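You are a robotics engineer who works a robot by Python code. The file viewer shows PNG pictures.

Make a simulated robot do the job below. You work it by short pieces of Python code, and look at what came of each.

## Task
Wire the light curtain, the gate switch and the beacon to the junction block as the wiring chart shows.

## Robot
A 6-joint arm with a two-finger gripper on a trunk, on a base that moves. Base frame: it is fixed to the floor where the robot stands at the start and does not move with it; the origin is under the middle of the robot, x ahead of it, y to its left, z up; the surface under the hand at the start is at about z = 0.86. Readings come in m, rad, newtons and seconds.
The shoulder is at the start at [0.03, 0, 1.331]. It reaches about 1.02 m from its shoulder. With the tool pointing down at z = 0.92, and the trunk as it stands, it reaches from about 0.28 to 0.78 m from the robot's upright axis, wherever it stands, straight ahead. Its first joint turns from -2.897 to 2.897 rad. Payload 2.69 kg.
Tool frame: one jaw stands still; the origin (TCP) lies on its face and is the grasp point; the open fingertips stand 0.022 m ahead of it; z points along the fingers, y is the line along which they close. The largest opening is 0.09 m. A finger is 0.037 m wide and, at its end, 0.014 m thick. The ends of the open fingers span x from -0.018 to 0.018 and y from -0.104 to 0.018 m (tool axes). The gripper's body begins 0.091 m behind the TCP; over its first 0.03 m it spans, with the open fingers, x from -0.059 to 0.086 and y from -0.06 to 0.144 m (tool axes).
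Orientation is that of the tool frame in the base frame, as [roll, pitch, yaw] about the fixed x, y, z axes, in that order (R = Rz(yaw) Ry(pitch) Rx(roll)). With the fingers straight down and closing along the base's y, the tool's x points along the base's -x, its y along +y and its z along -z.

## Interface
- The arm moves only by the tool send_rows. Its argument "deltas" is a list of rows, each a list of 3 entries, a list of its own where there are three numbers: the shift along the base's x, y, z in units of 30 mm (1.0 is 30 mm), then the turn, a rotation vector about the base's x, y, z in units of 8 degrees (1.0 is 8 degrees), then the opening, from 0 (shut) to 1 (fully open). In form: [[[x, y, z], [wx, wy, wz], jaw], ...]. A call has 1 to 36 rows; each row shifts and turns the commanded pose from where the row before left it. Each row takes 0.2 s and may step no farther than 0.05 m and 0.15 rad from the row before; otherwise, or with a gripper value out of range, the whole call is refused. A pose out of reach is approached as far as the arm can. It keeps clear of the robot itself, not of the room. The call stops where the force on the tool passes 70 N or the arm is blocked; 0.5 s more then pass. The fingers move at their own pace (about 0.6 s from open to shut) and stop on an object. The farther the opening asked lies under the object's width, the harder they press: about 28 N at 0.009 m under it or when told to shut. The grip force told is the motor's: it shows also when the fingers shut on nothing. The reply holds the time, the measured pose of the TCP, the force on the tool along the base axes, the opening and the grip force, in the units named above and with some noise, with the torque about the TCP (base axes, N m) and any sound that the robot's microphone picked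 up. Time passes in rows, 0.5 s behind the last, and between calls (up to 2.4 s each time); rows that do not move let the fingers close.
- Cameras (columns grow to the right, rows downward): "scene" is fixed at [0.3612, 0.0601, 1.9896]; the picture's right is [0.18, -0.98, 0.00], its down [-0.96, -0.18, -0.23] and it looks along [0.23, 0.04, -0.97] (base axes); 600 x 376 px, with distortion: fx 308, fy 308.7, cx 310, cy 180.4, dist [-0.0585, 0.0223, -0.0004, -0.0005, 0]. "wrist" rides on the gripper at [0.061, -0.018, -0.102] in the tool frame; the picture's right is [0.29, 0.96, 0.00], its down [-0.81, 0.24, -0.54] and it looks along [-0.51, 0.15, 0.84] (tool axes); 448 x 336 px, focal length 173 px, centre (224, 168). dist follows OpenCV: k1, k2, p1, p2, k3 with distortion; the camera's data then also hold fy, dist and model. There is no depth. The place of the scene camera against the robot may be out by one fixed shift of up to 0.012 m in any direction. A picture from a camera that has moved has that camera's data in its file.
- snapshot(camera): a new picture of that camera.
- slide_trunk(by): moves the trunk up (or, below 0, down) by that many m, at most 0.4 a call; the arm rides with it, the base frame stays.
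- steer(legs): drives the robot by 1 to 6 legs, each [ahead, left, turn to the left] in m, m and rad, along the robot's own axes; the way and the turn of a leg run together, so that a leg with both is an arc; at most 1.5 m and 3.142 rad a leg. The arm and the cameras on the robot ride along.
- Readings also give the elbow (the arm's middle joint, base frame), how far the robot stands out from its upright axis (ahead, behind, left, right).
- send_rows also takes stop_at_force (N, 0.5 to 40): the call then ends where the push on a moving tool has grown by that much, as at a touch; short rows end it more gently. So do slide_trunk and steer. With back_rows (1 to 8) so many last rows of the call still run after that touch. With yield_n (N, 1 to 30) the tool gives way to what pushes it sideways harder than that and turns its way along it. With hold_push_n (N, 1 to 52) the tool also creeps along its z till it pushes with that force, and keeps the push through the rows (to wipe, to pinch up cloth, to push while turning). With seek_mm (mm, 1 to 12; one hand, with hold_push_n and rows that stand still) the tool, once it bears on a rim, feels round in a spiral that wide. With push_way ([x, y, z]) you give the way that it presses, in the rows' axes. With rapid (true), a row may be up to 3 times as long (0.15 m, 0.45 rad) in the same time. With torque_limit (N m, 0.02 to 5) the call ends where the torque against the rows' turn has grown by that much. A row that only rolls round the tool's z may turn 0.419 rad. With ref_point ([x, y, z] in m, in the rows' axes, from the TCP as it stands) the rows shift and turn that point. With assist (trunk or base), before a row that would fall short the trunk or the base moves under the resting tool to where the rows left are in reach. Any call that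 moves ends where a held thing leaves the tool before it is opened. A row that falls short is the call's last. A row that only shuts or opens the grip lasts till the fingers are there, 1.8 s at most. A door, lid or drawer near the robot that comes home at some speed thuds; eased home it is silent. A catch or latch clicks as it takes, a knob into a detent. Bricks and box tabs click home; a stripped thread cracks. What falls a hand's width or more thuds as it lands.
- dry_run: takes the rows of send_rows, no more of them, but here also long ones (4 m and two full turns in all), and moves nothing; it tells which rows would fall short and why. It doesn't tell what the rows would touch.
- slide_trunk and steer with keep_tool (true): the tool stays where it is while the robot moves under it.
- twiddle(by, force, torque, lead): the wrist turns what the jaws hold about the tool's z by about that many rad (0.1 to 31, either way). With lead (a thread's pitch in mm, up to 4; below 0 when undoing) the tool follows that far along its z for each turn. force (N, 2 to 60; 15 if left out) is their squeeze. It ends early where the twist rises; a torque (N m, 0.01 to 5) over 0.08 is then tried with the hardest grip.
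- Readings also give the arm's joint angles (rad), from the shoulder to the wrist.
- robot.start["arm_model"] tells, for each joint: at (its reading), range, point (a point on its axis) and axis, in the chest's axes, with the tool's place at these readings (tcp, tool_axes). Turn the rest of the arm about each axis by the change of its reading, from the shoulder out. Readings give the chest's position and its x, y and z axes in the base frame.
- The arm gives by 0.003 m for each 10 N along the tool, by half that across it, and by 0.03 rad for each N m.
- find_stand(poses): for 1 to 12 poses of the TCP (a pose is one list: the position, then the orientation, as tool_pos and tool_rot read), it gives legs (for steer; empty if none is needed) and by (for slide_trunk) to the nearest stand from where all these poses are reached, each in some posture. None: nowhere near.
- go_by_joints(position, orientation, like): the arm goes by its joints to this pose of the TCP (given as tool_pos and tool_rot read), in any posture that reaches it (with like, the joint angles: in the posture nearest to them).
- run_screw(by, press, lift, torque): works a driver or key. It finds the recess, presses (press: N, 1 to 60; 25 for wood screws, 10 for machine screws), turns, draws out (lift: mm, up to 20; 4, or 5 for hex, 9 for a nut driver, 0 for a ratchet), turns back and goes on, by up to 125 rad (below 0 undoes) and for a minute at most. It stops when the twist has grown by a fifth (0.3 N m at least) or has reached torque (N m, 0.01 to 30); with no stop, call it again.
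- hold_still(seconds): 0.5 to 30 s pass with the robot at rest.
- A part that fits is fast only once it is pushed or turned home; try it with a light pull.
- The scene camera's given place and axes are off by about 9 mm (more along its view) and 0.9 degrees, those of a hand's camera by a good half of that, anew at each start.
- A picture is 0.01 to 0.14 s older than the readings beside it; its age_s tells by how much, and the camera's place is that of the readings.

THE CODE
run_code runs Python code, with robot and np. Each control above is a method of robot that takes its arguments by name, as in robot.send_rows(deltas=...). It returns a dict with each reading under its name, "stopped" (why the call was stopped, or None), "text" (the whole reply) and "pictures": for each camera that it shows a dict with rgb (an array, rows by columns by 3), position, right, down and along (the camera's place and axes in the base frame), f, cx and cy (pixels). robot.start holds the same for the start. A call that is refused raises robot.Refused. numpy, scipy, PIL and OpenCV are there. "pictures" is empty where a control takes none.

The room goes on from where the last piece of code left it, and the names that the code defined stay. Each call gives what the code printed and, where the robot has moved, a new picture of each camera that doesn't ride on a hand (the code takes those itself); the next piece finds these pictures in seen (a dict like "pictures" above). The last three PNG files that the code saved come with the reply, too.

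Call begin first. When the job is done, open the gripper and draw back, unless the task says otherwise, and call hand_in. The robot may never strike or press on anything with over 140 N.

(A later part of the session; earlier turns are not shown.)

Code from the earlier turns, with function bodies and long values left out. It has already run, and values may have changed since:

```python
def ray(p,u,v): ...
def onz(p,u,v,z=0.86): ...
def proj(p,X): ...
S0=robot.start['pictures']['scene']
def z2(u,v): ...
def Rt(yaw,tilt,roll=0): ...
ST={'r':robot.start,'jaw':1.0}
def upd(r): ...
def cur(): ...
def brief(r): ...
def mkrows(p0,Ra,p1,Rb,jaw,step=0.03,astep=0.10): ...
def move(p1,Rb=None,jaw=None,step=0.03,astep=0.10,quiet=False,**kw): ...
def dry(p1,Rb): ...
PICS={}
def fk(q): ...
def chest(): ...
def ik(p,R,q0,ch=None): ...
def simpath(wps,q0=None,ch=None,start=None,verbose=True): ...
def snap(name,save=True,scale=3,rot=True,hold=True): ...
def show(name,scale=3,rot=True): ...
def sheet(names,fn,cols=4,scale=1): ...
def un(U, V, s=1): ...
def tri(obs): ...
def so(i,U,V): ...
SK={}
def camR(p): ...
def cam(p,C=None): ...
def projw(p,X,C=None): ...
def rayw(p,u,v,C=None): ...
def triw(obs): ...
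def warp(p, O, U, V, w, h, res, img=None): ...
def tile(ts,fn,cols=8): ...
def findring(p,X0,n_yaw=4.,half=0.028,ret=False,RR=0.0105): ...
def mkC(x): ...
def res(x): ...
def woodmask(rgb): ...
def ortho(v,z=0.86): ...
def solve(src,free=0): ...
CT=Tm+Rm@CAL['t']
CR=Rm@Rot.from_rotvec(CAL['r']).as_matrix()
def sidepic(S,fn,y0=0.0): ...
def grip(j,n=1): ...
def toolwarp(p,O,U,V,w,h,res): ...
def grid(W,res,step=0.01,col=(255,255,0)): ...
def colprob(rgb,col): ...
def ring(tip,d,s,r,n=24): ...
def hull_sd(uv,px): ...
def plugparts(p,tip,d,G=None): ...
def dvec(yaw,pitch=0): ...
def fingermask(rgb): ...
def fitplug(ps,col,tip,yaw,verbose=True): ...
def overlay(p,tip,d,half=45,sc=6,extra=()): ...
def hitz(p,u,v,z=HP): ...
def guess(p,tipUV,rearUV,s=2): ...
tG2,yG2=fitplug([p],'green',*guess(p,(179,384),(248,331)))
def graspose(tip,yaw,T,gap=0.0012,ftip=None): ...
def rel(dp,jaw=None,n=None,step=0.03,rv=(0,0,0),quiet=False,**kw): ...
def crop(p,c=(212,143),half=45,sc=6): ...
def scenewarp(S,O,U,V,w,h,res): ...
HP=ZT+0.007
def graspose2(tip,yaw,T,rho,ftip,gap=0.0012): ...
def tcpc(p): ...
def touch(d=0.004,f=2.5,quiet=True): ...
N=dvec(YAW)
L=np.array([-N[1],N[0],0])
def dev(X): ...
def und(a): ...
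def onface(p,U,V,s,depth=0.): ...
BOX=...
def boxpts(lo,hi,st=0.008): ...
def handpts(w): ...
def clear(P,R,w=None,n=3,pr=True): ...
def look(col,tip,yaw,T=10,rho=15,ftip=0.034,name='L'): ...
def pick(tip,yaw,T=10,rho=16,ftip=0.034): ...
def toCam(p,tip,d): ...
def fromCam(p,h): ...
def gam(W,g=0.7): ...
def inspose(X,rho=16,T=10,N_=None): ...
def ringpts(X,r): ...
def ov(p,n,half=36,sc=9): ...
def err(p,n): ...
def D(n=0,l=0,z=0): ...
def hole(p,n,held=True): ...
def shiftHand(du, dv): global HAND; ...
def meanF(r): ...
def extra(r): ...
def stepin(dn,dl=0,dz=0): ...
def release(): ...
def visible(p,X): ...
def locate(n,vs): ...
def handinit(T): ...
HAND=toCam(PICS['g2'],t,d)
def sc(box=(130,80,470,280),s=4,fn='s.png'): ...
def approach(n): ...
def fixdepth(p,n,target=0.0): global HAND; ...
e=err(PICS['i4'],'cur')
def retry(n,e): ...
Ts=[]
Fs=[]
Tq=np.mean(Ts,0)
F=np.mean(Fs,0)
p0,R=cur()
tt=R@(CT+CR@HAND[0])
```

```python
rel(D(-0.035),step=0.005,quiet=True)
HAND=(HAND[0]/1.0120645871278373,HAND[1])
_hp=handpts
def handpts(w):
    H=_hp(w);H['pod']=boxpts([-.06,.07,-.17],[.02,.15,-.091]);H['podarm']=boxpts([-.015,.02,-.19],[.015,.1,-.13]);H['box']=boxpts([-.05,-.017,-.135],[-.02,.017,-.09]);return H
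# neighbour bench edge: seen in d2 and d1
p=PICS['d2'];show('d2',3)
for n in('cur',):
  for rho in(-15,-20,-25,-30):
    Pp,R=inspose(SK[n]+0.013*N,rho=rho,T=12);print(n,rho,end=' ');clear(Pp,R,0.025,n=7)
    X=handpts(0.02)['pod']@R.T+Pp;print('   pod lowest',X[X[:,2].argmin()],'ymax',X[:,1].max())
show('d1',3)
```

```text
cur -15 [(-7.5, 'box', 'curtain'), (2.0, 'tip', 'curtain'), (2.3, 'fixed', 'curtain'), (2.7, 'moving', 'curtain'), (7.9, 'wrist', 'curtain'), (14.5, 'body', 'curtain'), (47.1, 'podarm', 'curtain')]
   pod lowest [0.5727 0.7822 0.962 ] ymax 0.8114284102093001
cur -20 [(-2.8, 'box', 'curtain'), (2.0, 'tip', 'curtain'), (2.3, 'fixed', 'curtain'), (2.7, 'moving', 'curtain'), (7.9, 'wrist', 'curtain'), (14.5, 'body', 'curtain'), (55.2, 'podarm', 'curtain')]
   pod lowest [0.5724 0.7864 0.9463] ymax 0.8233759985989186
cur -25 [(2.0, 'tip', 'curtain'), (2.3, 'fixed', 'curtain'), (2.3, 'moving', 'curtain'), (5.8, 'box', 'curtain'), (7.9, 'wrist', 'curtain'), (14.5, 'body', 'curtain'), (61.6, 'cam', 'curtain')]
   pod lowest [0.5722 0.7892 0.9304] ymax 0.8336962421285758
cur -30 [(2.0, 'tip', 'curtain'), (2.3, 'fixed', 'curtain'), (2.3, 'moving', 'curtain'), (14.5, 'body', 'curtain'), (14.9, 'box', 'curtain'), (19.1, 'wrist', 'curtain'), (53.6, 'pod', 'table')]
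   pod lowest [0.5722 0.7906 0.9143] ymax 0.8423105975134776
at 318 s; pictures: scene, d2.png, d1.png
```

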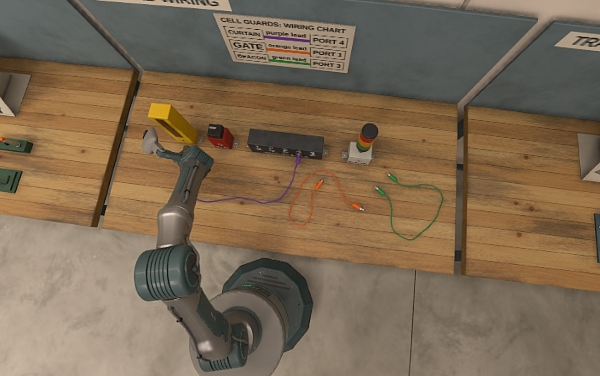

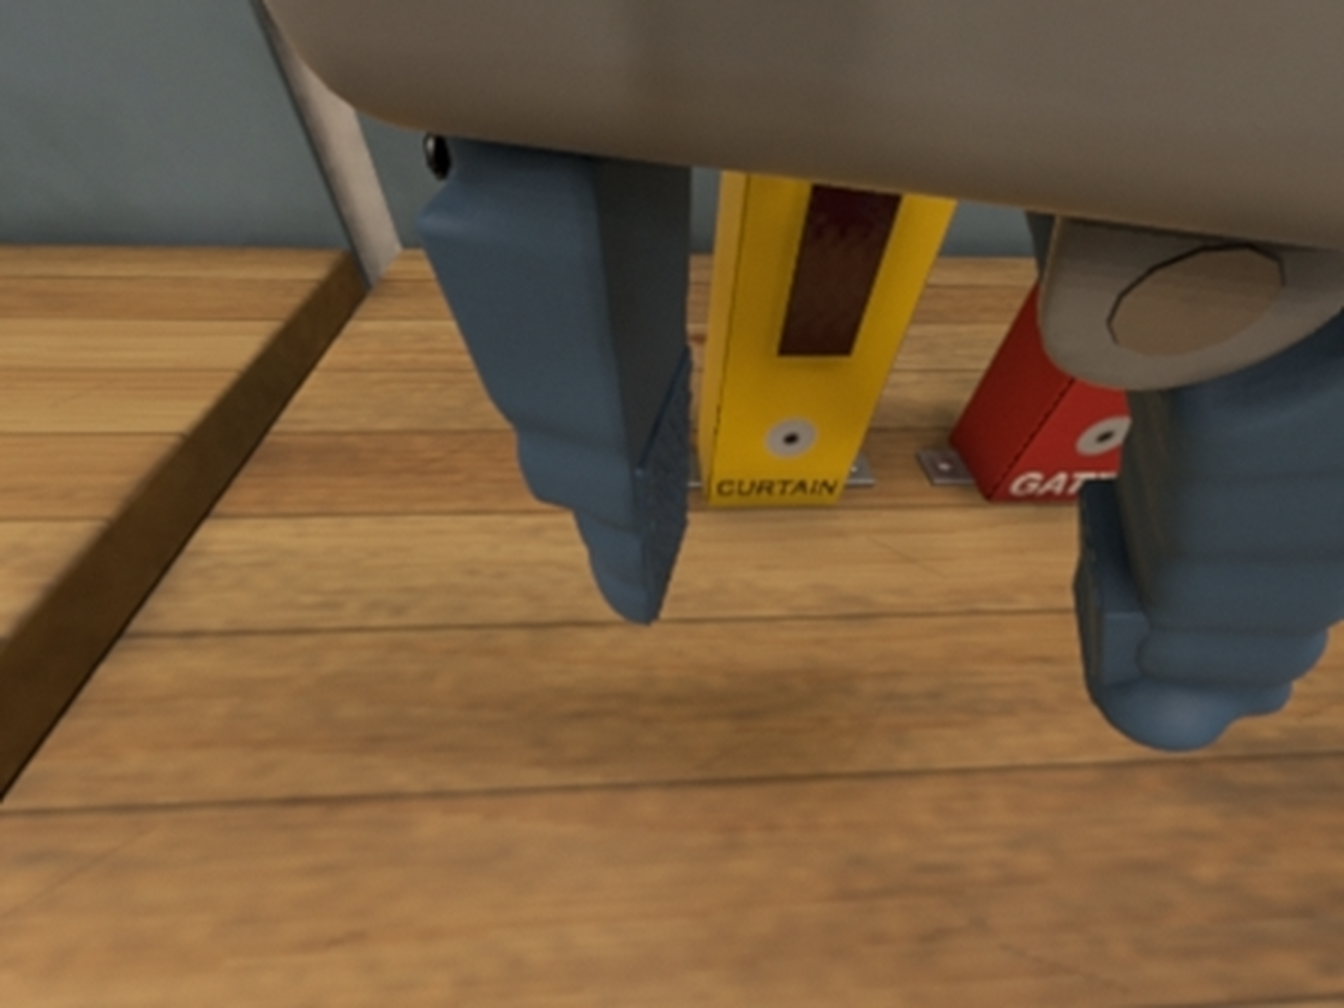

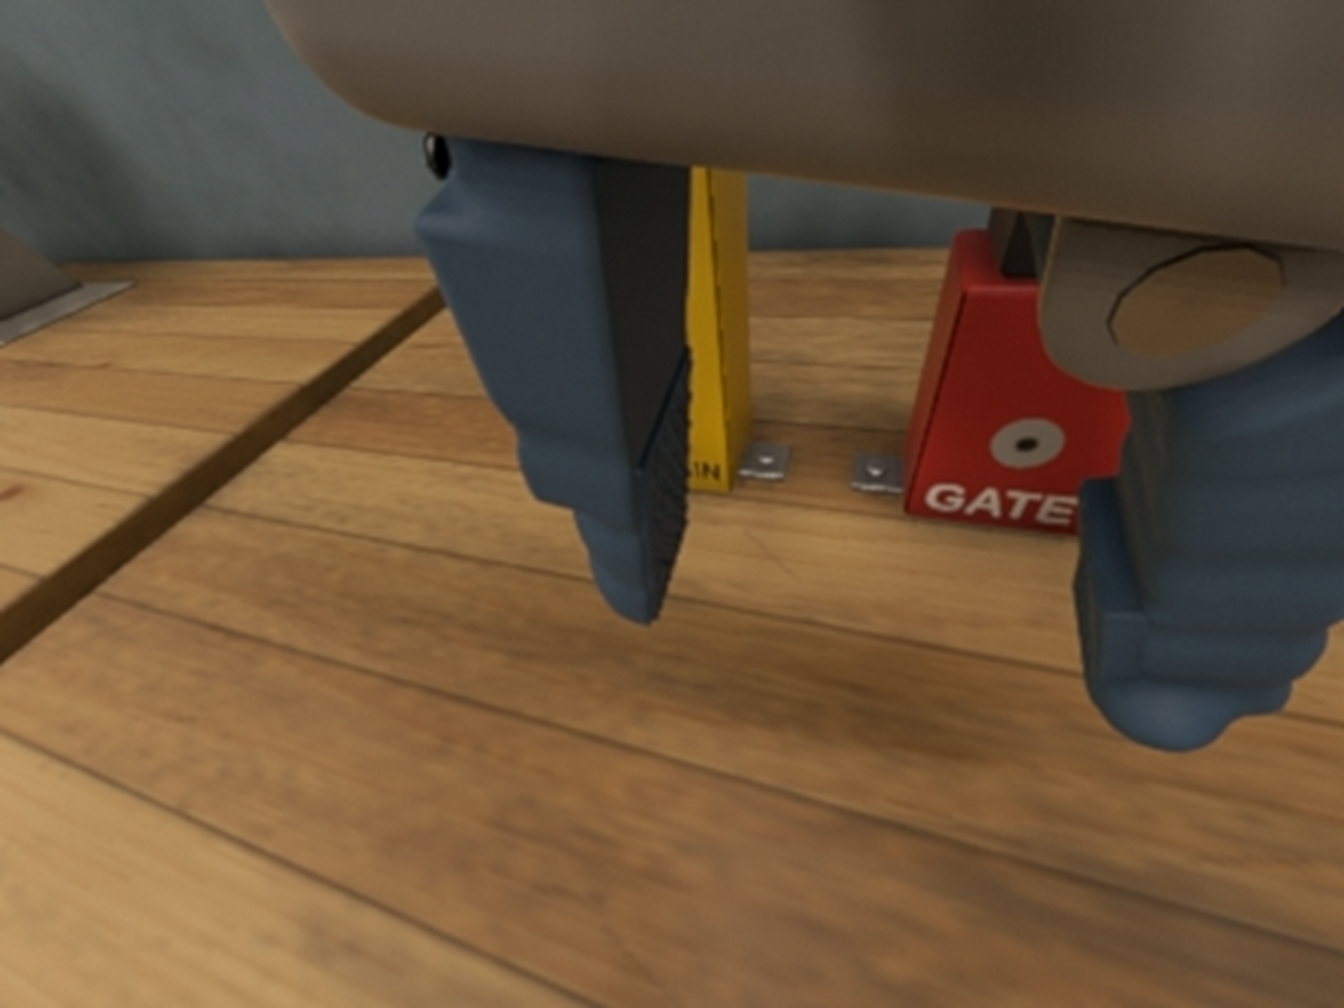

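```python
wp=[inspose(SK['cur']-0.05*N+[0,0,0.003],rho=r_,T=12) for r_ in(38,20,0,-15,-26)]+[inspose(SK['cur']-0.025*N,rho=-26,T=12)]
simpath(wp+[inspose(SK['cur']+0.02*N,rho=-26,T=12)])
for w_ in wp:assert clear(*w_,0.014,n=1)>10
for w_ in wp:
    r=move(*w_,step=0.01,astep=0.05,quiet=True)
    if r['stopped']:brief(r);break
p=snap('i0',scale=2);e=err(p,'cur');tile(ov(p,'cur',40,10),'t.png',2)
```

```text
[0.562  0.6008 0.925 ] q [-0.34  0.51  0.    1.79  1.01  0.68 -0.43] maxstep 0.03 min|q6| 0.68 err 0.0000 
[0.5617 0.6059 0.9253] q [-0.45  0.51  0.    1.67  0.39  0.66  0.13] maxstep 0.16 min|q6| 0.64 err 0.0000 
[0.5614 0.6114 0.9238] q [-0.59  0.58  0.    1.51 -0.13  0.87  0.58] maxstep 0.16 min|q6| 0.70 err 0.0000 
[0.5612 0.615  0.9214] q [-0.67  0.67  0.    1.38 -0.37  1.1   0.74] maxstep 0.09 min|q6| 0.94 err 0.0000 
[0.561  0.6172 0.9192] q [-0.73  0.75  0.    1.27 -0.5   1.27  0.79] maxstep 0.09 min|q6| 1.18 err 0.0000 
[0.586  0.6188 0.9162] q [-0.71  0.81  0.    1.17 -0.5   1.29  0.75] maxstep 0.10 min|q6| 1.29 err 0.0000 
[0.6309 0.6216 0.9162] q [-0.67  0.93  0.    0.96 -0.49  1.37  0.67] maxstep 0.12 min|q6| 1.33 err 0.0000 
[(47.7, 'pod', 'curtain')]
[(47.7, 'pod', 'curtain')]
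[(55.5, 'box', 'curtain')]
[(55.5, 'box', 'curtain')]
[(56.1, 'box', 'curtain')]
[(31.7, 'box', 'curtain')]
score 0.97 hole-SK [ 0.      0.1026 -0.3828] tip-hole mm [-25.5327  -1.1499  -0.6849]
at 327 s; pictures: scene, i0.png, t.png
```

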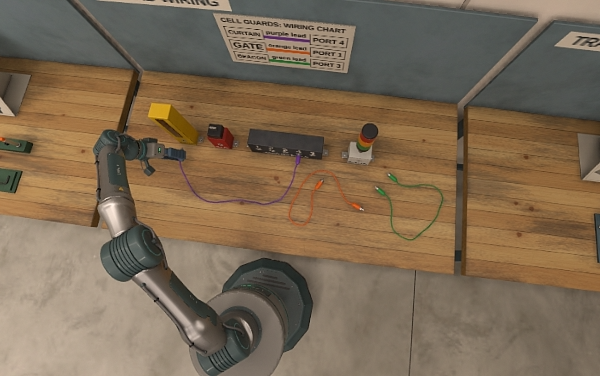

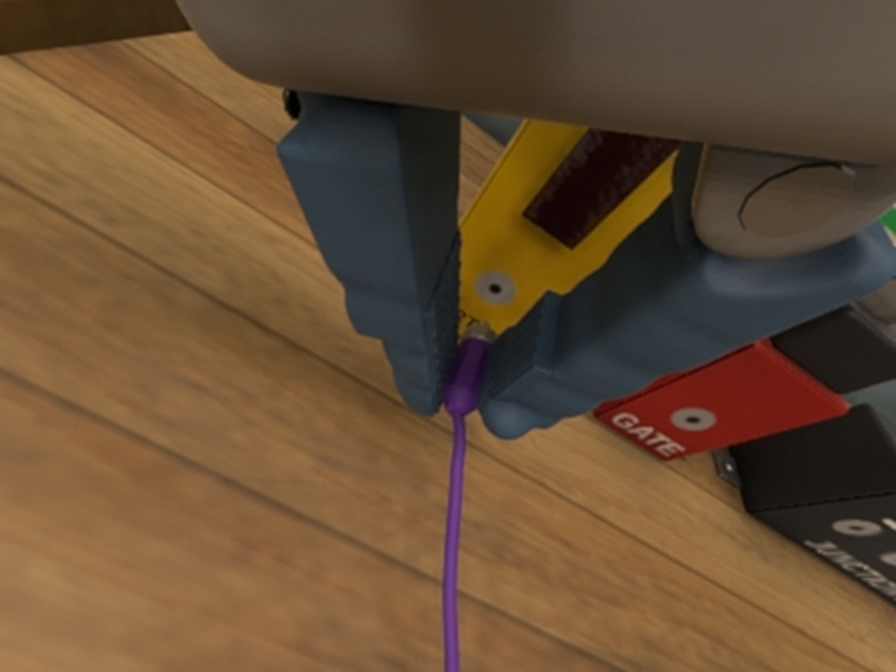

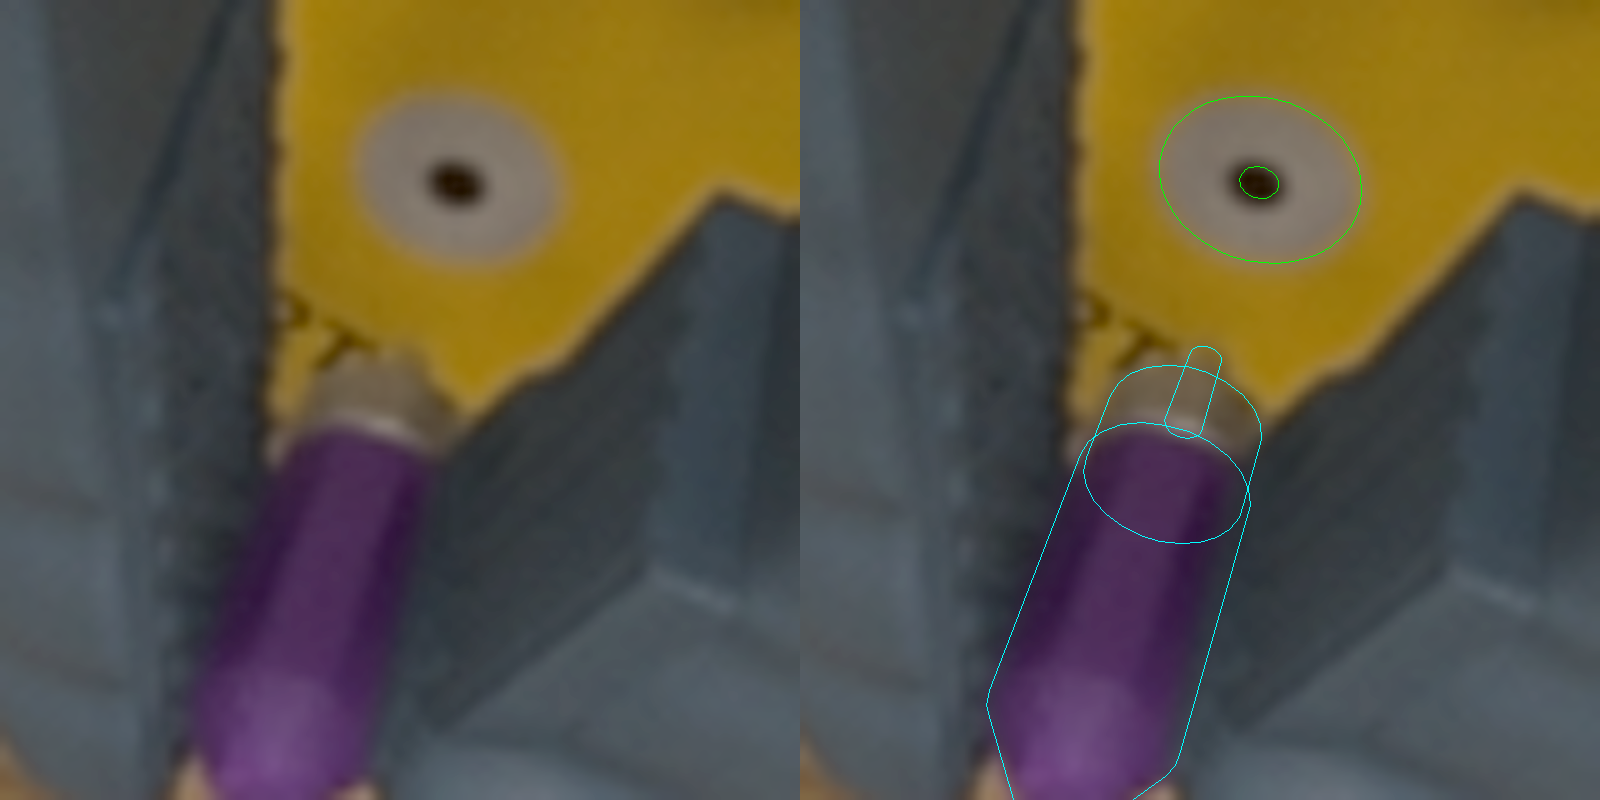

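```python
def lever(k=4):
    Ts=[];Fs=[]
    for i in range(k):
        r=upd(robot.hold_still(seconds=0.5));Ts.append(r['ft_torque']);Fs.append(meanF(r))
    Tq=np.mean(Ts,0);F=np.mean(Fs,0);p0,R=cur()
    print('F nlz',np.array([F@N,F@L,F[2]]).round(2),'T',Tq,'T if at pin',np.cross(R@(CT+CR@HAND[0]),F))
approach('cur');lever()
```

```text
score 0.97 hole-SK [ 0.      0.1026 -0.3828] tip-hole mm [-25.5327  -1.1499  -0.6849]
score 0.96 hole-SK [-0.      0.4119  0.2927] tip-hole mm [-12.6286  -0.0791  -0.0679]
score 0.82 hole-SK [-0.      1.5817 -0.9284] tip-hole mm [-4.3398  0.0463  0.3132]
stopped in row 9: the force on the tool changed by as much as was asked; the commanded pose now lies on the row's line, as far along as the tool got
score 0.82 hole-SK [-0.     -1.6893  4.859 ] tip-hole mm [ 3.0397  3.3259 -5.0351]
[-1.4  -0.18 -2.  ]
F nlz [-1.56 -0.93 -1.91] T [ 0.0125  0.065  -0.03  ] T if at pin [ 0.0087  0.089  -0.0546]
at 336 s; pictures: scene, t.png
```

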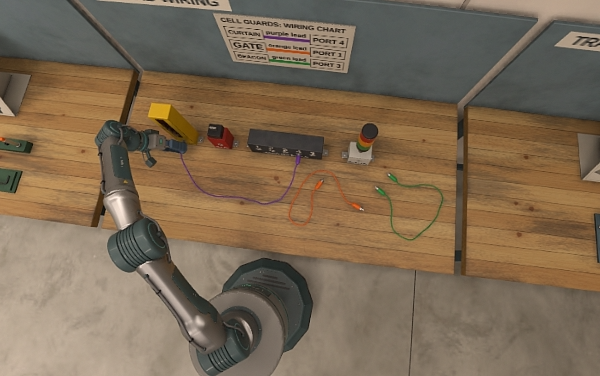

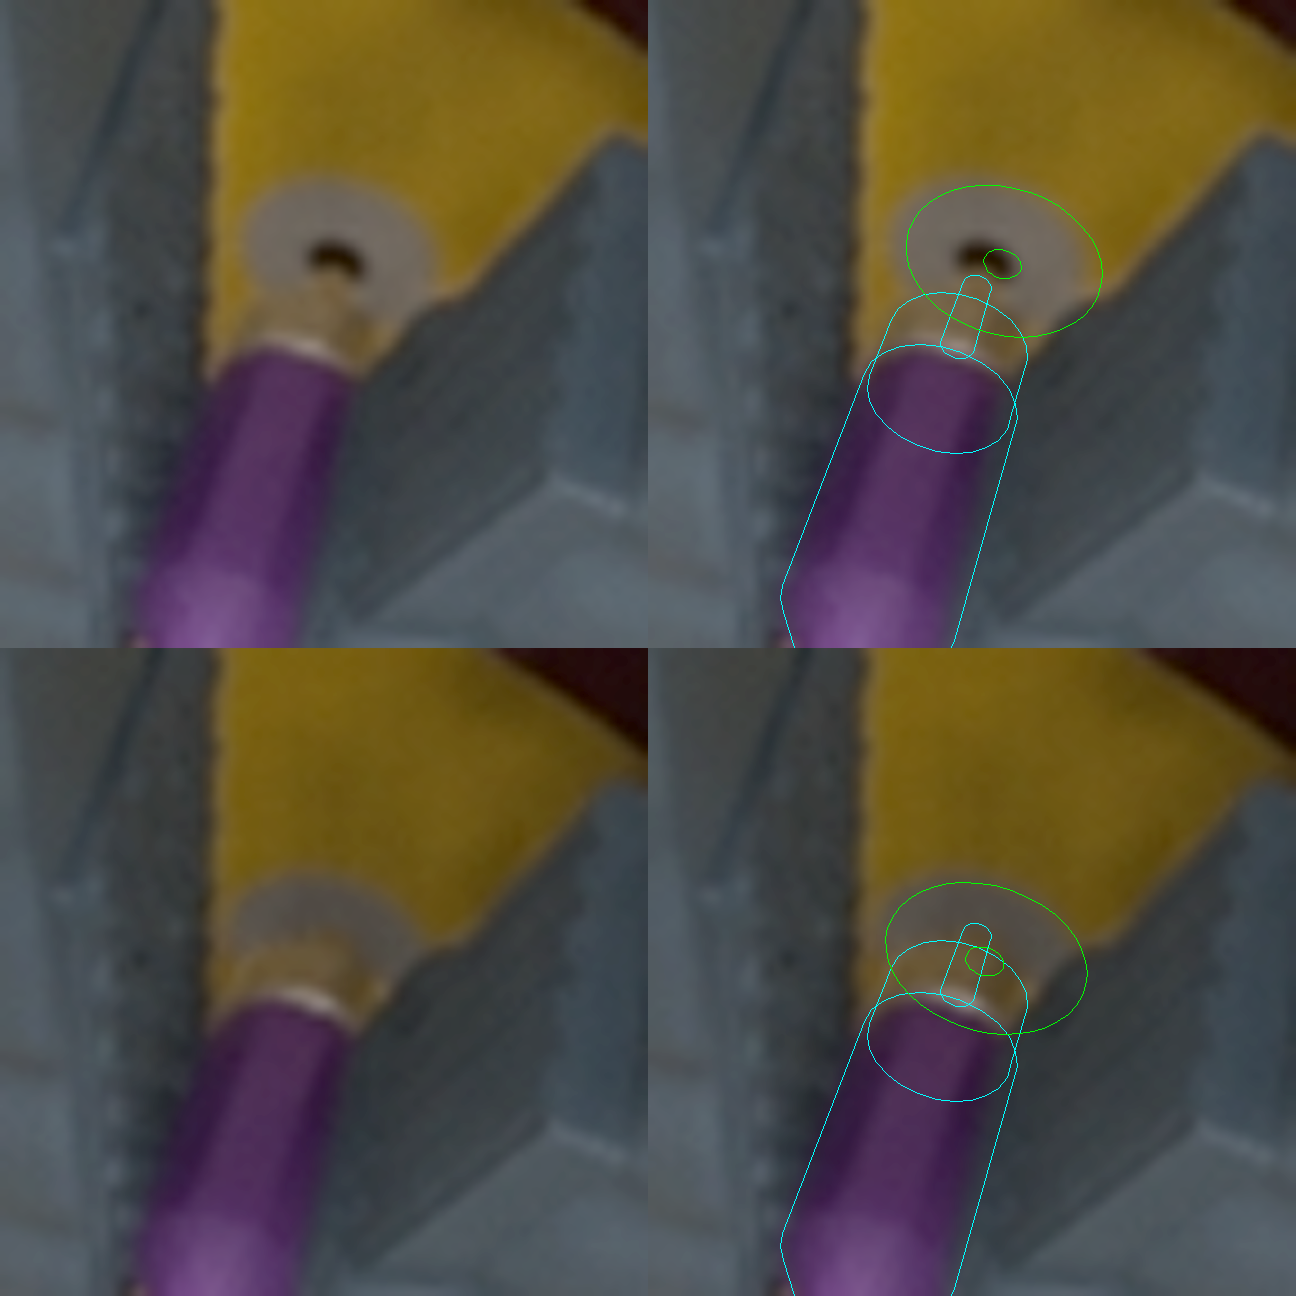

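```python
def pushin(F0=None,fmax=22,nmax=22):
    F=np.zeros(3) if F0 is None else np.array(F0);snapd=False
    for i in range(nmax):
        c=np.clip(F[1:]*0.00015,-0.0005,0.0005)
        F,t,r=stepin(0.001,c[0],c[1])
        if 'snap' in r['text'] or 'click' in r['text']:snapd=True
        if r['stopped'] or F[0]<-fmax or np.hypot(*F[1:])>8 or (snapd and F[0]<-13) or r['grip_width']<0.0115:break
    return snapd
print(pushin([0,-0.9,-1.9]))
p=snap('i6',save=False);tile(ov(p,'cur'),'t.png',2);lever(2)
```

```text
tip n,l,z [  4.1 385.9 906.2] F n,l,z [-2.6  0.2 -0.1] w 0.0131 []
tip n,l,z [  5.4 385.8 906.5] F n,l,z [-3.4 -0.2  0.8] w 0.0131 []
tip n,l,z [  5.8 385.8 906.5] F n,l,z [-4.1 -0.6 -0.4] w 0.0131 []
tip n,l,z [  5.8 386.3 906.7] F n,l,z [-5.1 -0.9 -0.8] w 0.0131 []
tip n,l,z [  6.1 386.3 906.8] F n,l,z [-6.5 -0.5 -0.5] w 0.0131 []
tip n,l,z [  6.9 386.5 905.2] F n,l,z [-8.5  1.  -0.7] w 0.0129 []
tip n,l,z [  7.3 386.5 905.2] F n,l,z [-9.9  0.8  0.4] w 0.0129 []
tip n,l,z [  7.5 386.5 904.7] F n,l,z [-10.5   0.8   0.6] w 0.0129 []
tip n,l,z [  7.5 386.  906.3] F n,l,z [-13.1   0.1  -1.1] w 0.0129 []
tip n,l,z [ 10.7 386.3 906.9] F n,l,z [-10.8   0.2   0.4] w 0.0129 []
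tip n,l,z [ 11.4 385.2 906. ] F n,l,z [-10.9   0.1  -0.5] w 0.0129 ['heard: snap']
tip n,l,z [ 11.6 385.2 906. ] F n,l,z [-12.7   0.    0.9] w 0.0129 []
tip n,l,z [ 11.6 385.1 906. ] F n,l,z [-16.4  -0.8  -0.2] w 0.0129 []
True
F nlz [-18.23  -1.02  -0.18] T [ 0.01   0.135 -0.195] T if at pin [-0.0214  0.2034 -0.2756]
at 349 s; pictures: scene, t.png
```

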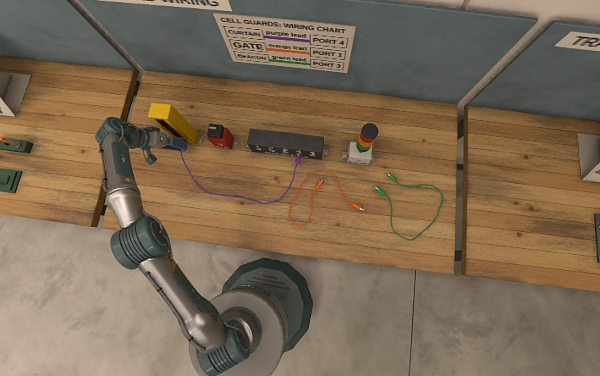

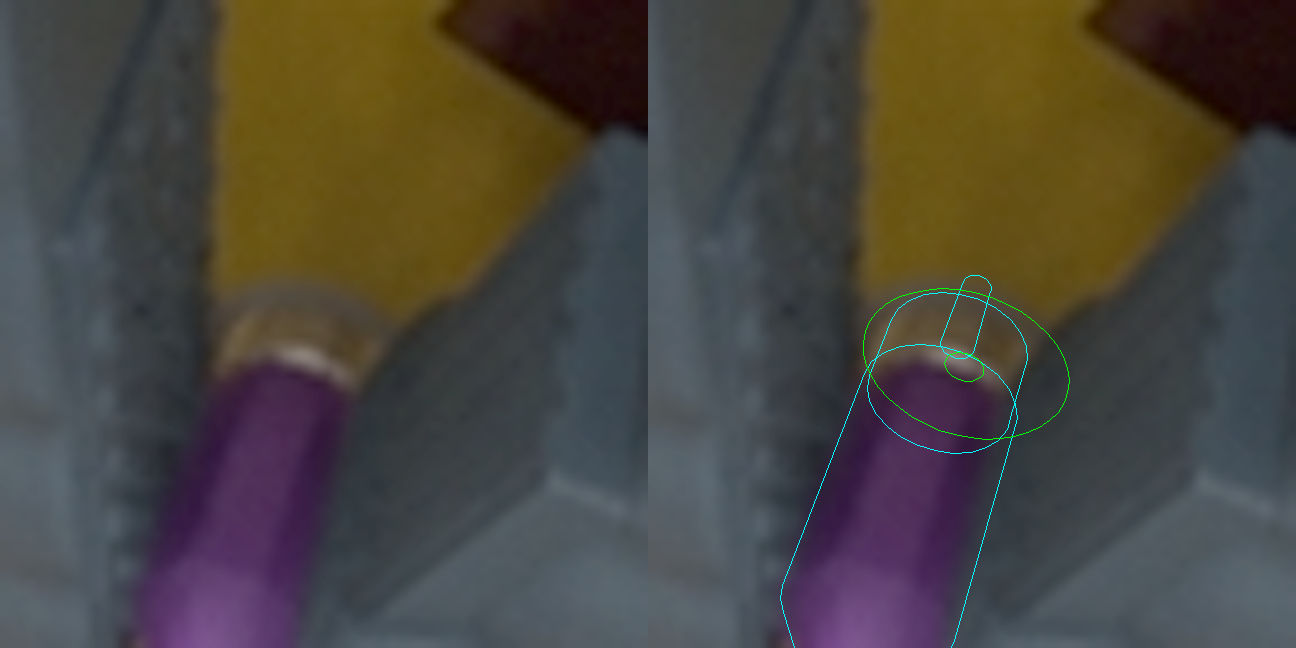

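```python
def pulltest():
    F=np.array([-18.,0,0])
    for i in range(16):
        c=np.clip(F[1:]*0.00012,-0.0004,0.0004)
        F,t,r=stepin(-0.0015 if F[0]<-7 else -0.0007,c[0],c[1])
        if F[0]>2.0:break
    stepin(0.0008)
pulltest();release()
p0,R=cur();move(p0+[-0.04,-0.03,0.02],Rt(0,10,0),quiet=True,step=0.015,astep=0.06)
p=snap('a',scale=2);sc();
```

```text
tip n,l,z [ 11.6 385.1 906. ] F n,l,z [-12.4  -1.2  -0. ] w 0.013 []
tip n,l,z [ 11.7 385.3 906. ] F n,l,z [-8.   0.5  0.2] w 0.0127 []
tip n,l,z [ 11.6 385.2 906. ] F n,l,z [-2.7  0.5 -1.6] w 0.0127 []
tip n,l,z [ 11.6 385.3 905.9] F n,l,z [1.3 0.9 0.7] w 0.0132 []
tip n,l,z [ 11.6 385.2 905.9] F n,l,z [ 5.5  1.6 -0.2] w 0.0132 []
tip n,l,z [ 11.6 385.2 905.9] F n,l,z [ 3.5  1.1 -0.8] w 0.0132 []
open 0.0249 [-0.5   0.54 -0.18] []
None []
at 363 s; pictures: scene, a.png, s.png
```

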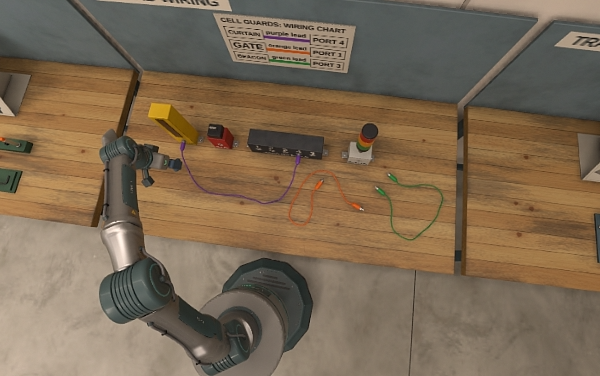

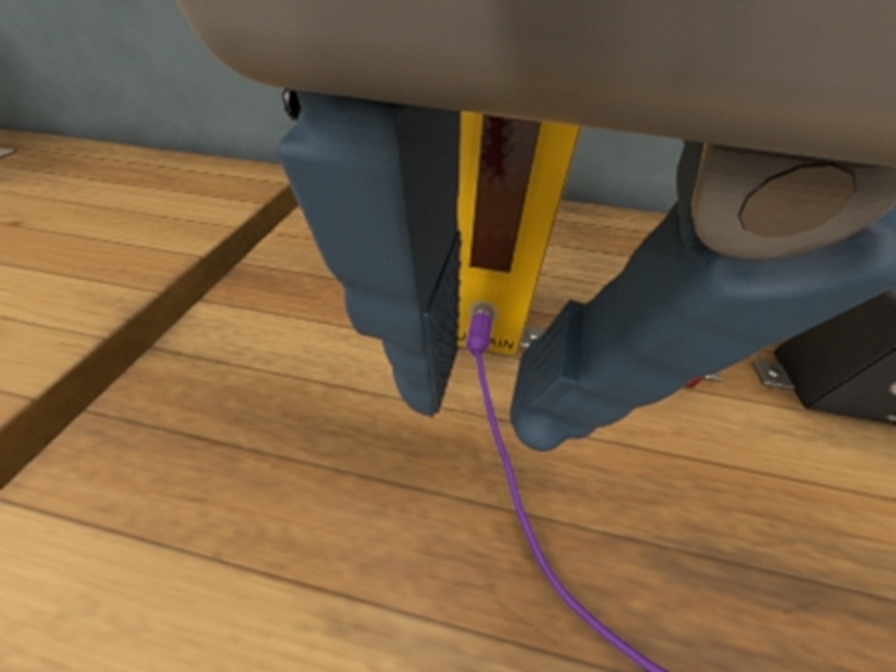

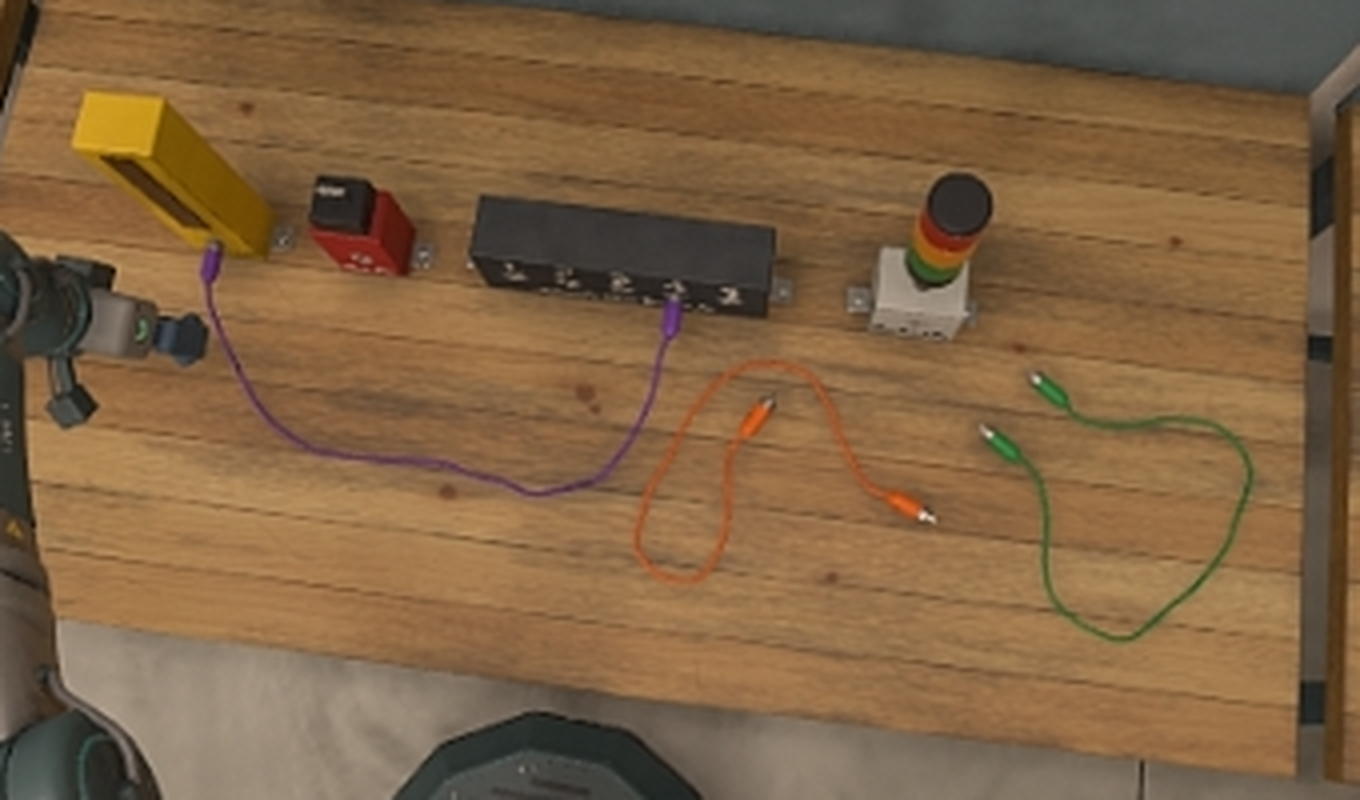

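```python
BOX['lamp']=([0.006,-0.297,0.975],[0.056,-0.245,1.13])
for n,rs_ in(('gate',(20,25,30,35,40)),('p1',(0,16,25,30)),('bea',(-10,0,8,16)),('p3',(0,16))):
  for rho in rs_:
    Pp,R=inspose(SK[n]+0.013*N,rho=rho,T=12);print(n,rho,end=' ');clear(Pp,R,0.025,n=7)
def scxy(U,V,S=S0):return onz(S,130+(U+.5)/4-.5,80+(V+.5)/4-.5,0.868)
off=tG2-scxy(982,427);print(off)
a=scxy(937,521)+off;b=scxy(885,495)+off;tO1=a*[1,1,0]+[0,0,HP];yO1=np.degrees(np.arctan2(*(a-b)[[1,0]]));print(tO1,yO1)
P,R=graspose2(tO1,yO1,12,17,0.036)
wp=[([0.50,0.45,1.05],Rt(0,0)),([0.50,0.15,1.05],Rt(-50,0)),(P+[-0.02,0,0.14],Rt(yO1,0))]
simpath(wp+[(P,R)])
for w_ in wp+[(P,R)]:clear(*w_,0.03)
```

```text
gate 20 [(-2.6, 'pod', 'curtain'), (3.0, 'tip', 'gate'), (3.3, 'fixed', 'gate'), (4.0, 'moving', 'gate'), (9.3, 'box', 'key'), (14.6, 'fixed', 'gatehead'), (17.5, 'box', 'gatehead')]
gate 25 [(3.0, 'tip', 'gate'), (3.3, 'fixed', 'gate'), (3.9, 'moving', 'gate'), (10.9, 'box', 'key'), (11.5, 'pod', 'curtain'), (14.4, 'fixed', 'gatehead'), (17.8, 'box', 'gatehead')]
gate 30 [(3.0, 'tip', 'gate'), (3.3, 'fixed', 'gate'), (3.7, 'moving', 'gate'), (14.3, 'fixed', 'gatehead'), (18.1, 'box', 'key'), (18.8, 'box', 'gatehead'), (22.5, 'moving', 'block')]
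gate 35 [(3.0, 'tip', 'gate'), (3.3, 'fixed', 'gate'), (3.7, 'moving', 'gate'), (14.2, 'fixed', 'gatehead'), (17.7, 'body', 'block'), (20.7, 'box', 'gatehead'), (21.1, 'moving', 'block')]
gate 40 [(3.0, 'tip', 'gate'), (3.3, 'fixed', 'gate'), (3.7, 'moving', 'gate'), (14.4, 'fixed', 'gatehead'), (15.5, 'body', 'block'), (20.3, 'moving', 'block'), (24.8, 'box', 'gatehead')]
p1 0 [(2.9, 'moving', 'block'), (3.0, 'tip', 'block'), (3.3, 'fixed', 'block'), (4.3, 'pod', 'key'), (24.1, 'pod', 'gatehead'), (54.0, 'pod', 'gate'), (61.4, 'box', 'block')]
p1 16 [(2.9, 'moving', 'block'), (3.0, 'tip', 'block'), (3.3, 'fixed', 'block'), (42.4, 'pod', 'key'), (44.1, 'body', 'block'), (54.6, 'box', 'block'), (58.1, 'pod', 'gatehead')]
p1 25 [(2.9, 'moving', 'block'), (3.0, 'tip', 'block'), (3.3, 'fixed', 'block'), (31.1, 'body', 'block'), (47.3, 'box', 'block'), (66.6, 'pod', 'key'), (69.7, 'cam', 'block')]
p1 30 [(2.9, 'moving', 'block'), (3.0, 'tip', 'block'), (3.3, 'fixed', 'block'), (23.8, 'body', 'block'), (42.2, 'box', 'block'), (67.0, 'cam', 'block'), (80.7, 'pod', 'key')]
bea -10 [(-0.5, 'box', 'lamp'), (3.0, 'tip', 'beacon'), (3.3, 'fixed', 'beacon'), (3.3, 'moving', 'beacon'), (14.9, 'wrist', 'lamp'), (20.7, 'moving', 'lamp'), (21.8, 'body', 'lamp')]
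bea 0 [(-0.5, 'box', 'lamp'), (3.0, 'tip', 'beacon'), (3.3, 'fixed', 'beacon'), (3.3, 'moving', 'beacon'), (15.5, 'wrist', 'lamp'), (21.7, 'moving', 'lamp'), (22.1, 'body', 'lamp')]
bea 8 [(-0.5, 'box', 'lamp'), (3.0, 'tip', 'beacon'), (3.3, 'fixed', 'beacon'), (3.4, 'moving', 'beacon'), (16.1, 'wrist', 'lamp'), (22.4, 'body', 'lamp'), (22.4, 'fixed', 'lamp')]
bea 16 [(-0.1, 'box', 'lamp'), (3.0, 'tip', 'beacon'), (3.3, 'fixed', 'beacon'), (3.4, 'moving', 'beacon'), (4.0, 'pod', 'lamp'), (16.7, 'wrist', 'lamp'), (21.8, 'fixed', 'lamp')]
p3 0 [(2.9, 'moving', 'block'), (3.0, 'tip', 'block'), (3.3, 'fixed', 'block'), (60.6, 'pod', 'gatehead'), (61.5, 'box', 'block'), (62.9, 'pod', 'block'), (63.3, 'body', 'block')]
p3 16 [(2.9, 'moving', 'block'), (3.0, 'tip', 'block'), (3.3, 'fixed', 'block'), (44.2, 'body', 'block'), (54.7, 'box', 'block'), (75.0, 'cam', 'block'), (79.5, 'pod', 'block')]
[-0.0316  0.0147 -0.    ]
[ 0.5217 -0.0905  0.8677] -106.54825943234574
[0.5  0.45 1.05] q [-0.34  0.27  0.    1.63  0.    1.24  0.34] maxstep 0.06 min|q6| 1.04 err 0.0000 
[0.5  0.15 1.05] q [0.26 0.24 0.   1.68 0.   1.23 0.61] maxstep 0.06 min|q6| 1.21 err 0.0000 
[ 0.5163 -0.0573  1.0236] q [0.59 0.51 0.   1.35 0.   1.29 1.27] maxstep 0.07 min|q6| 1.23 err 0.0000 
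[ 0.5363 -0.0573  0.8836] q [ 0.52  0.52  0.    1.78 -0.27  0.52  1.59] maxstep 0.16 min|q6| 0.52 err 0.0000 
[(88.6, 'pod', 'curtain'), (139.2, 'wrist', 'curtain'), (141.0, 'podarm', 'curtain')]
[(170.3, 'fixed', 'block'), (178.1, 'tip', 'block'), (187.2, 'pod', 'block')]
[(33.5, 'pod', 'lamp'), (84.3, 'podarm', 'lamp'), (124.0, 'wrist', 'lamp')]
[(35.4, 'pod', 'lamp'), (74.7, 'pod', 'beacon'), (83.0, 'cam', 'table')]
at 363 s; pictures: none, as the robot has not moved
```

```python
for w_ in wp:r=move(*w_,jaw=0.35,quiet=True)
tO1,yO1=look('orange',tO1,yO1,T=12,rho=17,ftip=0.036)
```

```text
[(34.9, 'pod', 'lamp'), (69.9, 'podarm', 'lamp'), (93.4, 'wrist', 'lamp')]
plug tip [ 0.52   -0.0932] yaw -109.0 rms 0.107
[(36.2, 'pod', 'lamp'), (89.7, 'podarm', 'lamp'), (91.7, 'pod', 'beacon')]
plug tip [ 0.5201 -0.0936] yaw -109.1 rms 0.126
plug tip [ 0.5201 -0.0934] yaw -109.1 rms 0.119
at 374 s; pictures: scene, t.png, L1.png
```

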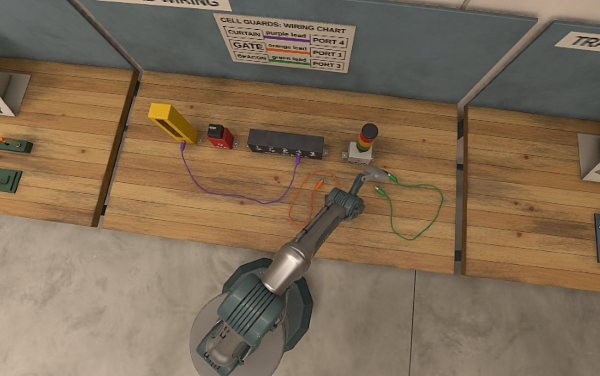

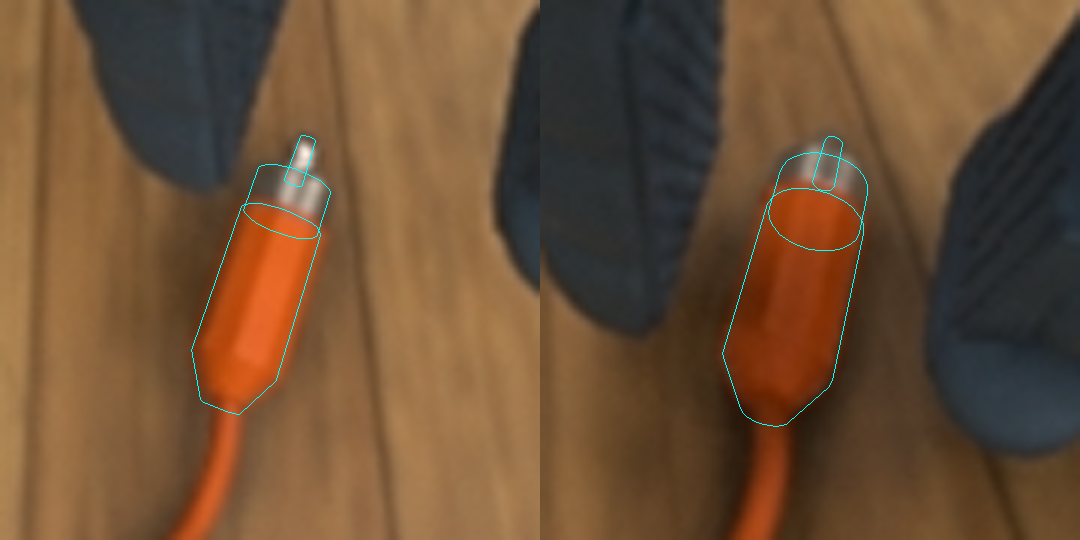

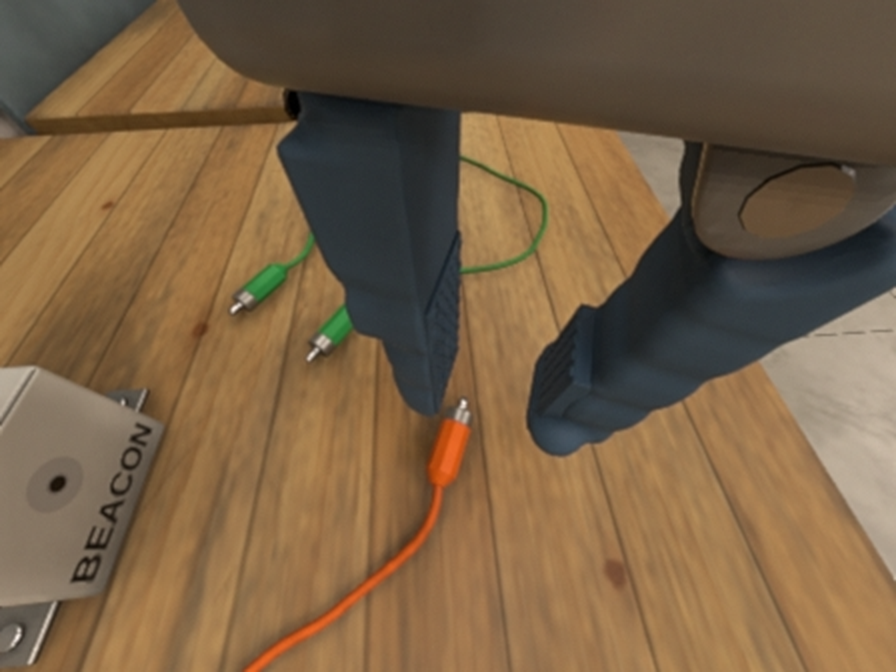

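```python
PICS['bv1']=PICS['L1'];PICS['bv2']=PICS['L2']
HAND0=HAND
pick(tO1,yO1,T=12,rho=17,ftip=0.036)
def handshow():
    t,d=handinit(12)
    tile([gam(overlay(PICS['g2'],t,d,half=36,sc=9)),gam(crop(PICS['g2'],c=tuple(projw(PICS['g2'],t-0.025*d).astype(int)),half=36,sc=9))],'t2.png',2);return t,d
t,d=handshow()
```

```text
[(36.1, 'pod', 'lamp'), (74.9, 'pod', 'beacon'), (83.0, 'cam', 'table')]
touch z 0.8852 F [-0.4, -0.3, 0.6] w 0.0222 gf 0.1 stopped
touch z 0.8841 F [0.1, -1.2, -1.1] w 0.0161 gf 0.0 stopped
touch z 0.8832 F [0.2, 0.0, -0.8] w 0.0141 gf 5.2 stopped
0.0129 12.8
0.0126 27.5 [-1.2, -0.8, 2.2]
lifted 0.0126 27.7
at 388 s; pictures: scene, t.png, t2.png
```

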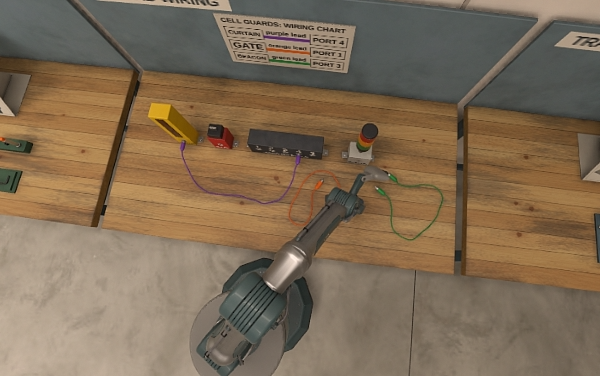

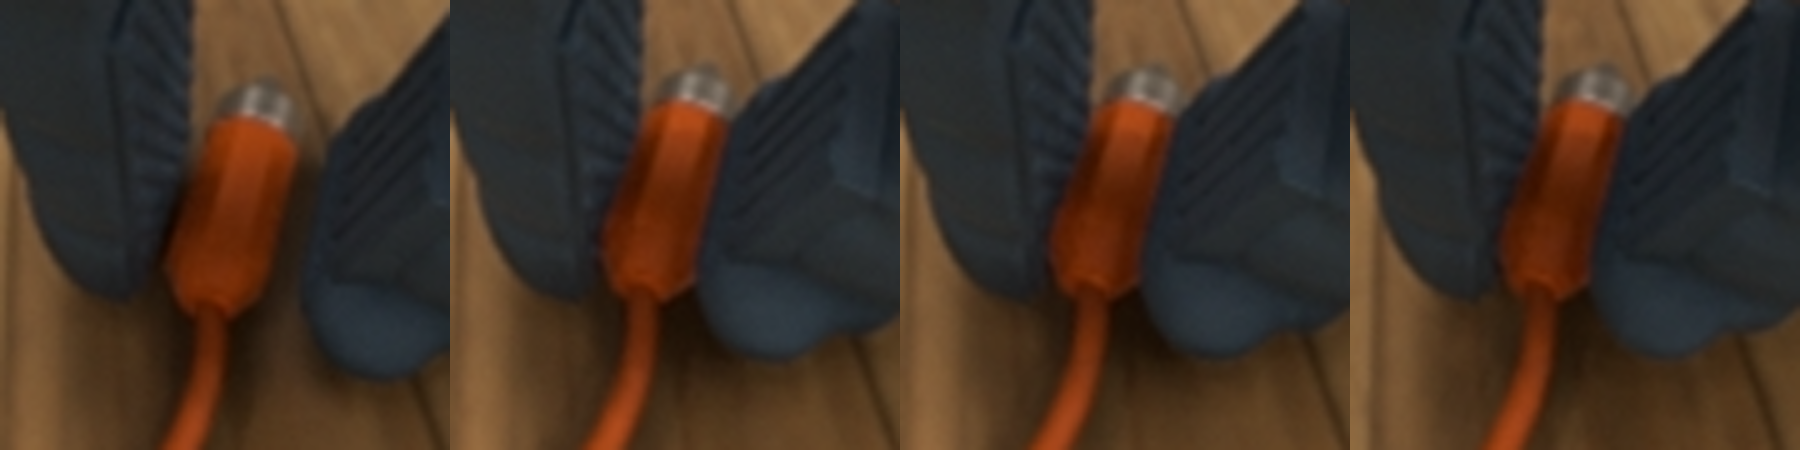

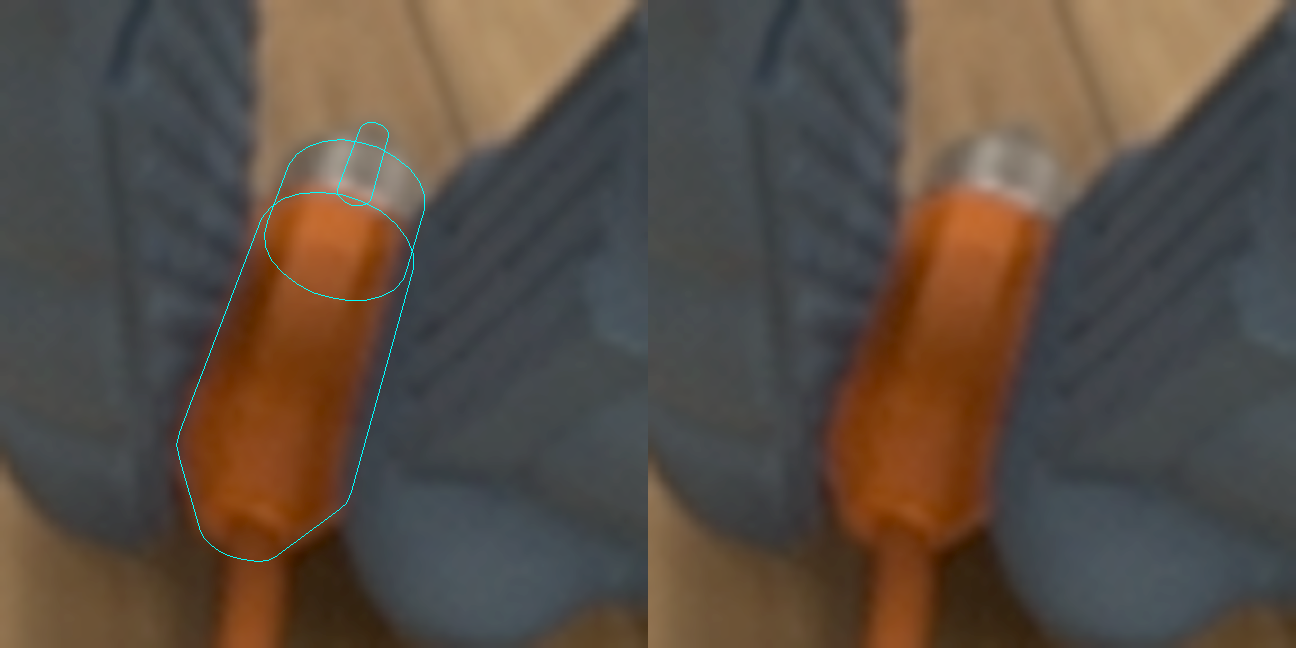

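```python
HAND=toCam(PICS['g2'],t,d);shiftHand(-0.2,0);print(CT+CR@HAND[0],CR@HAND[1])
Pc,Rc_=inspose(SK['gate']-0.025*N,rho=32,T=12)
p0,Ra=cur()
wp=[(p0+[-0.015,0.01,0.06],Ra),([0.48,0.02,1.06],Rt(-90,12,17)),([0.49,0.14,1.17],Rt(-50,12,17)),([0.52,0.31,1.14],Rt(-15,12,25)),([0.55,0.43,1.02],Rt(0,12,32)),(Pc+[-0.02,0,0.03],Rc_),(Pc,Rc_)]
simpath(wp)
def carry(wp):
    for w_ in wp:assert clear(*w_,0.014,n=1,pr=False)>12
    for w_ in wp:
        r=move(*w_,step=0.013,astep=0.06,quiet=True);print(r['grip_width'],r['wrist_force'],r['stopped'],extra(r))
        if r['stopped'] or r['grip_width']<0.011:raise RuntimeError('stop')
carry(wp)
p=snap('i0',scale=2);e=err(p,'gate');tile(ov(p,'gate',40,10),'t.png',2);sc();
```

```text
[-0.0332 -0.0077  0.0218] [-0.9792 -0.0198  0.202 ]
[ 0.5205 -0.05    0.9553] q [ 0.51  0.39  0.    1.77 -0.25  0.68  1.6 ] maxstep 0.04 min|q6| 0.60 err 0.0000 
[0.48 0.02 1.06] q [ 0.48  0.11  0.    1.85 -0.07  0.82  1.17] maxstep 0.09 min|q6| 0.70 err 0.0000 
[0.49 0.14 1.17] q [ 0.35 -0.    0.    1.69  0.16  1.13  0.52] maxstep 0.11 min|q6| 0.85 err 0.0000 
[0.52 0.31 1.14] q [0.11 0.05 0.   1.74 0.44 1.1  0.05] maxstep 0.07 min|q6| 1.10 err 0.0000 
[0.55 0.43 1.02] q [-0.07  0.26  0.    1.84  0.7   0.89 -0.29] maxstep 0.06 min|q6| 0.89 err 0.0000 
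[0.576  0.4647 0.9518] q [-0.12  0.42  0.    1.8   0.78  0.81 -0.42] maxstep 0.06 min|q6| 0.81 err 0.0000 
[0.596  0.4647 0.9218] q [-0.12  0.5   0.    1.76  0.81  0.79 -0.46] maxstep 0.04 min|q6| 0.79 err 0.0000 
0.0126 [-0.1, -0.6, 0.0] None []
0.0126 [-0.1, 0.2, -0.9] None []
0.0126 [-0.3, 0.9, -0.2] None []
0.0126 [1.0, 0.2, 0.5] None []
0.0126 [0.3, -0.4, -0.3] None []
0.0126 [-1.7, 0.5, -0.7] None []
0.0126 [-0.2, 0.1, -0.7] None []
score 0.98 hole-SK [-0.      0.2428 -0.1675] tip-hole mm [-25.8404  -0.3548   0.3933]
at 406 s; pictures: scene, i0.png, t.png, s.png
```

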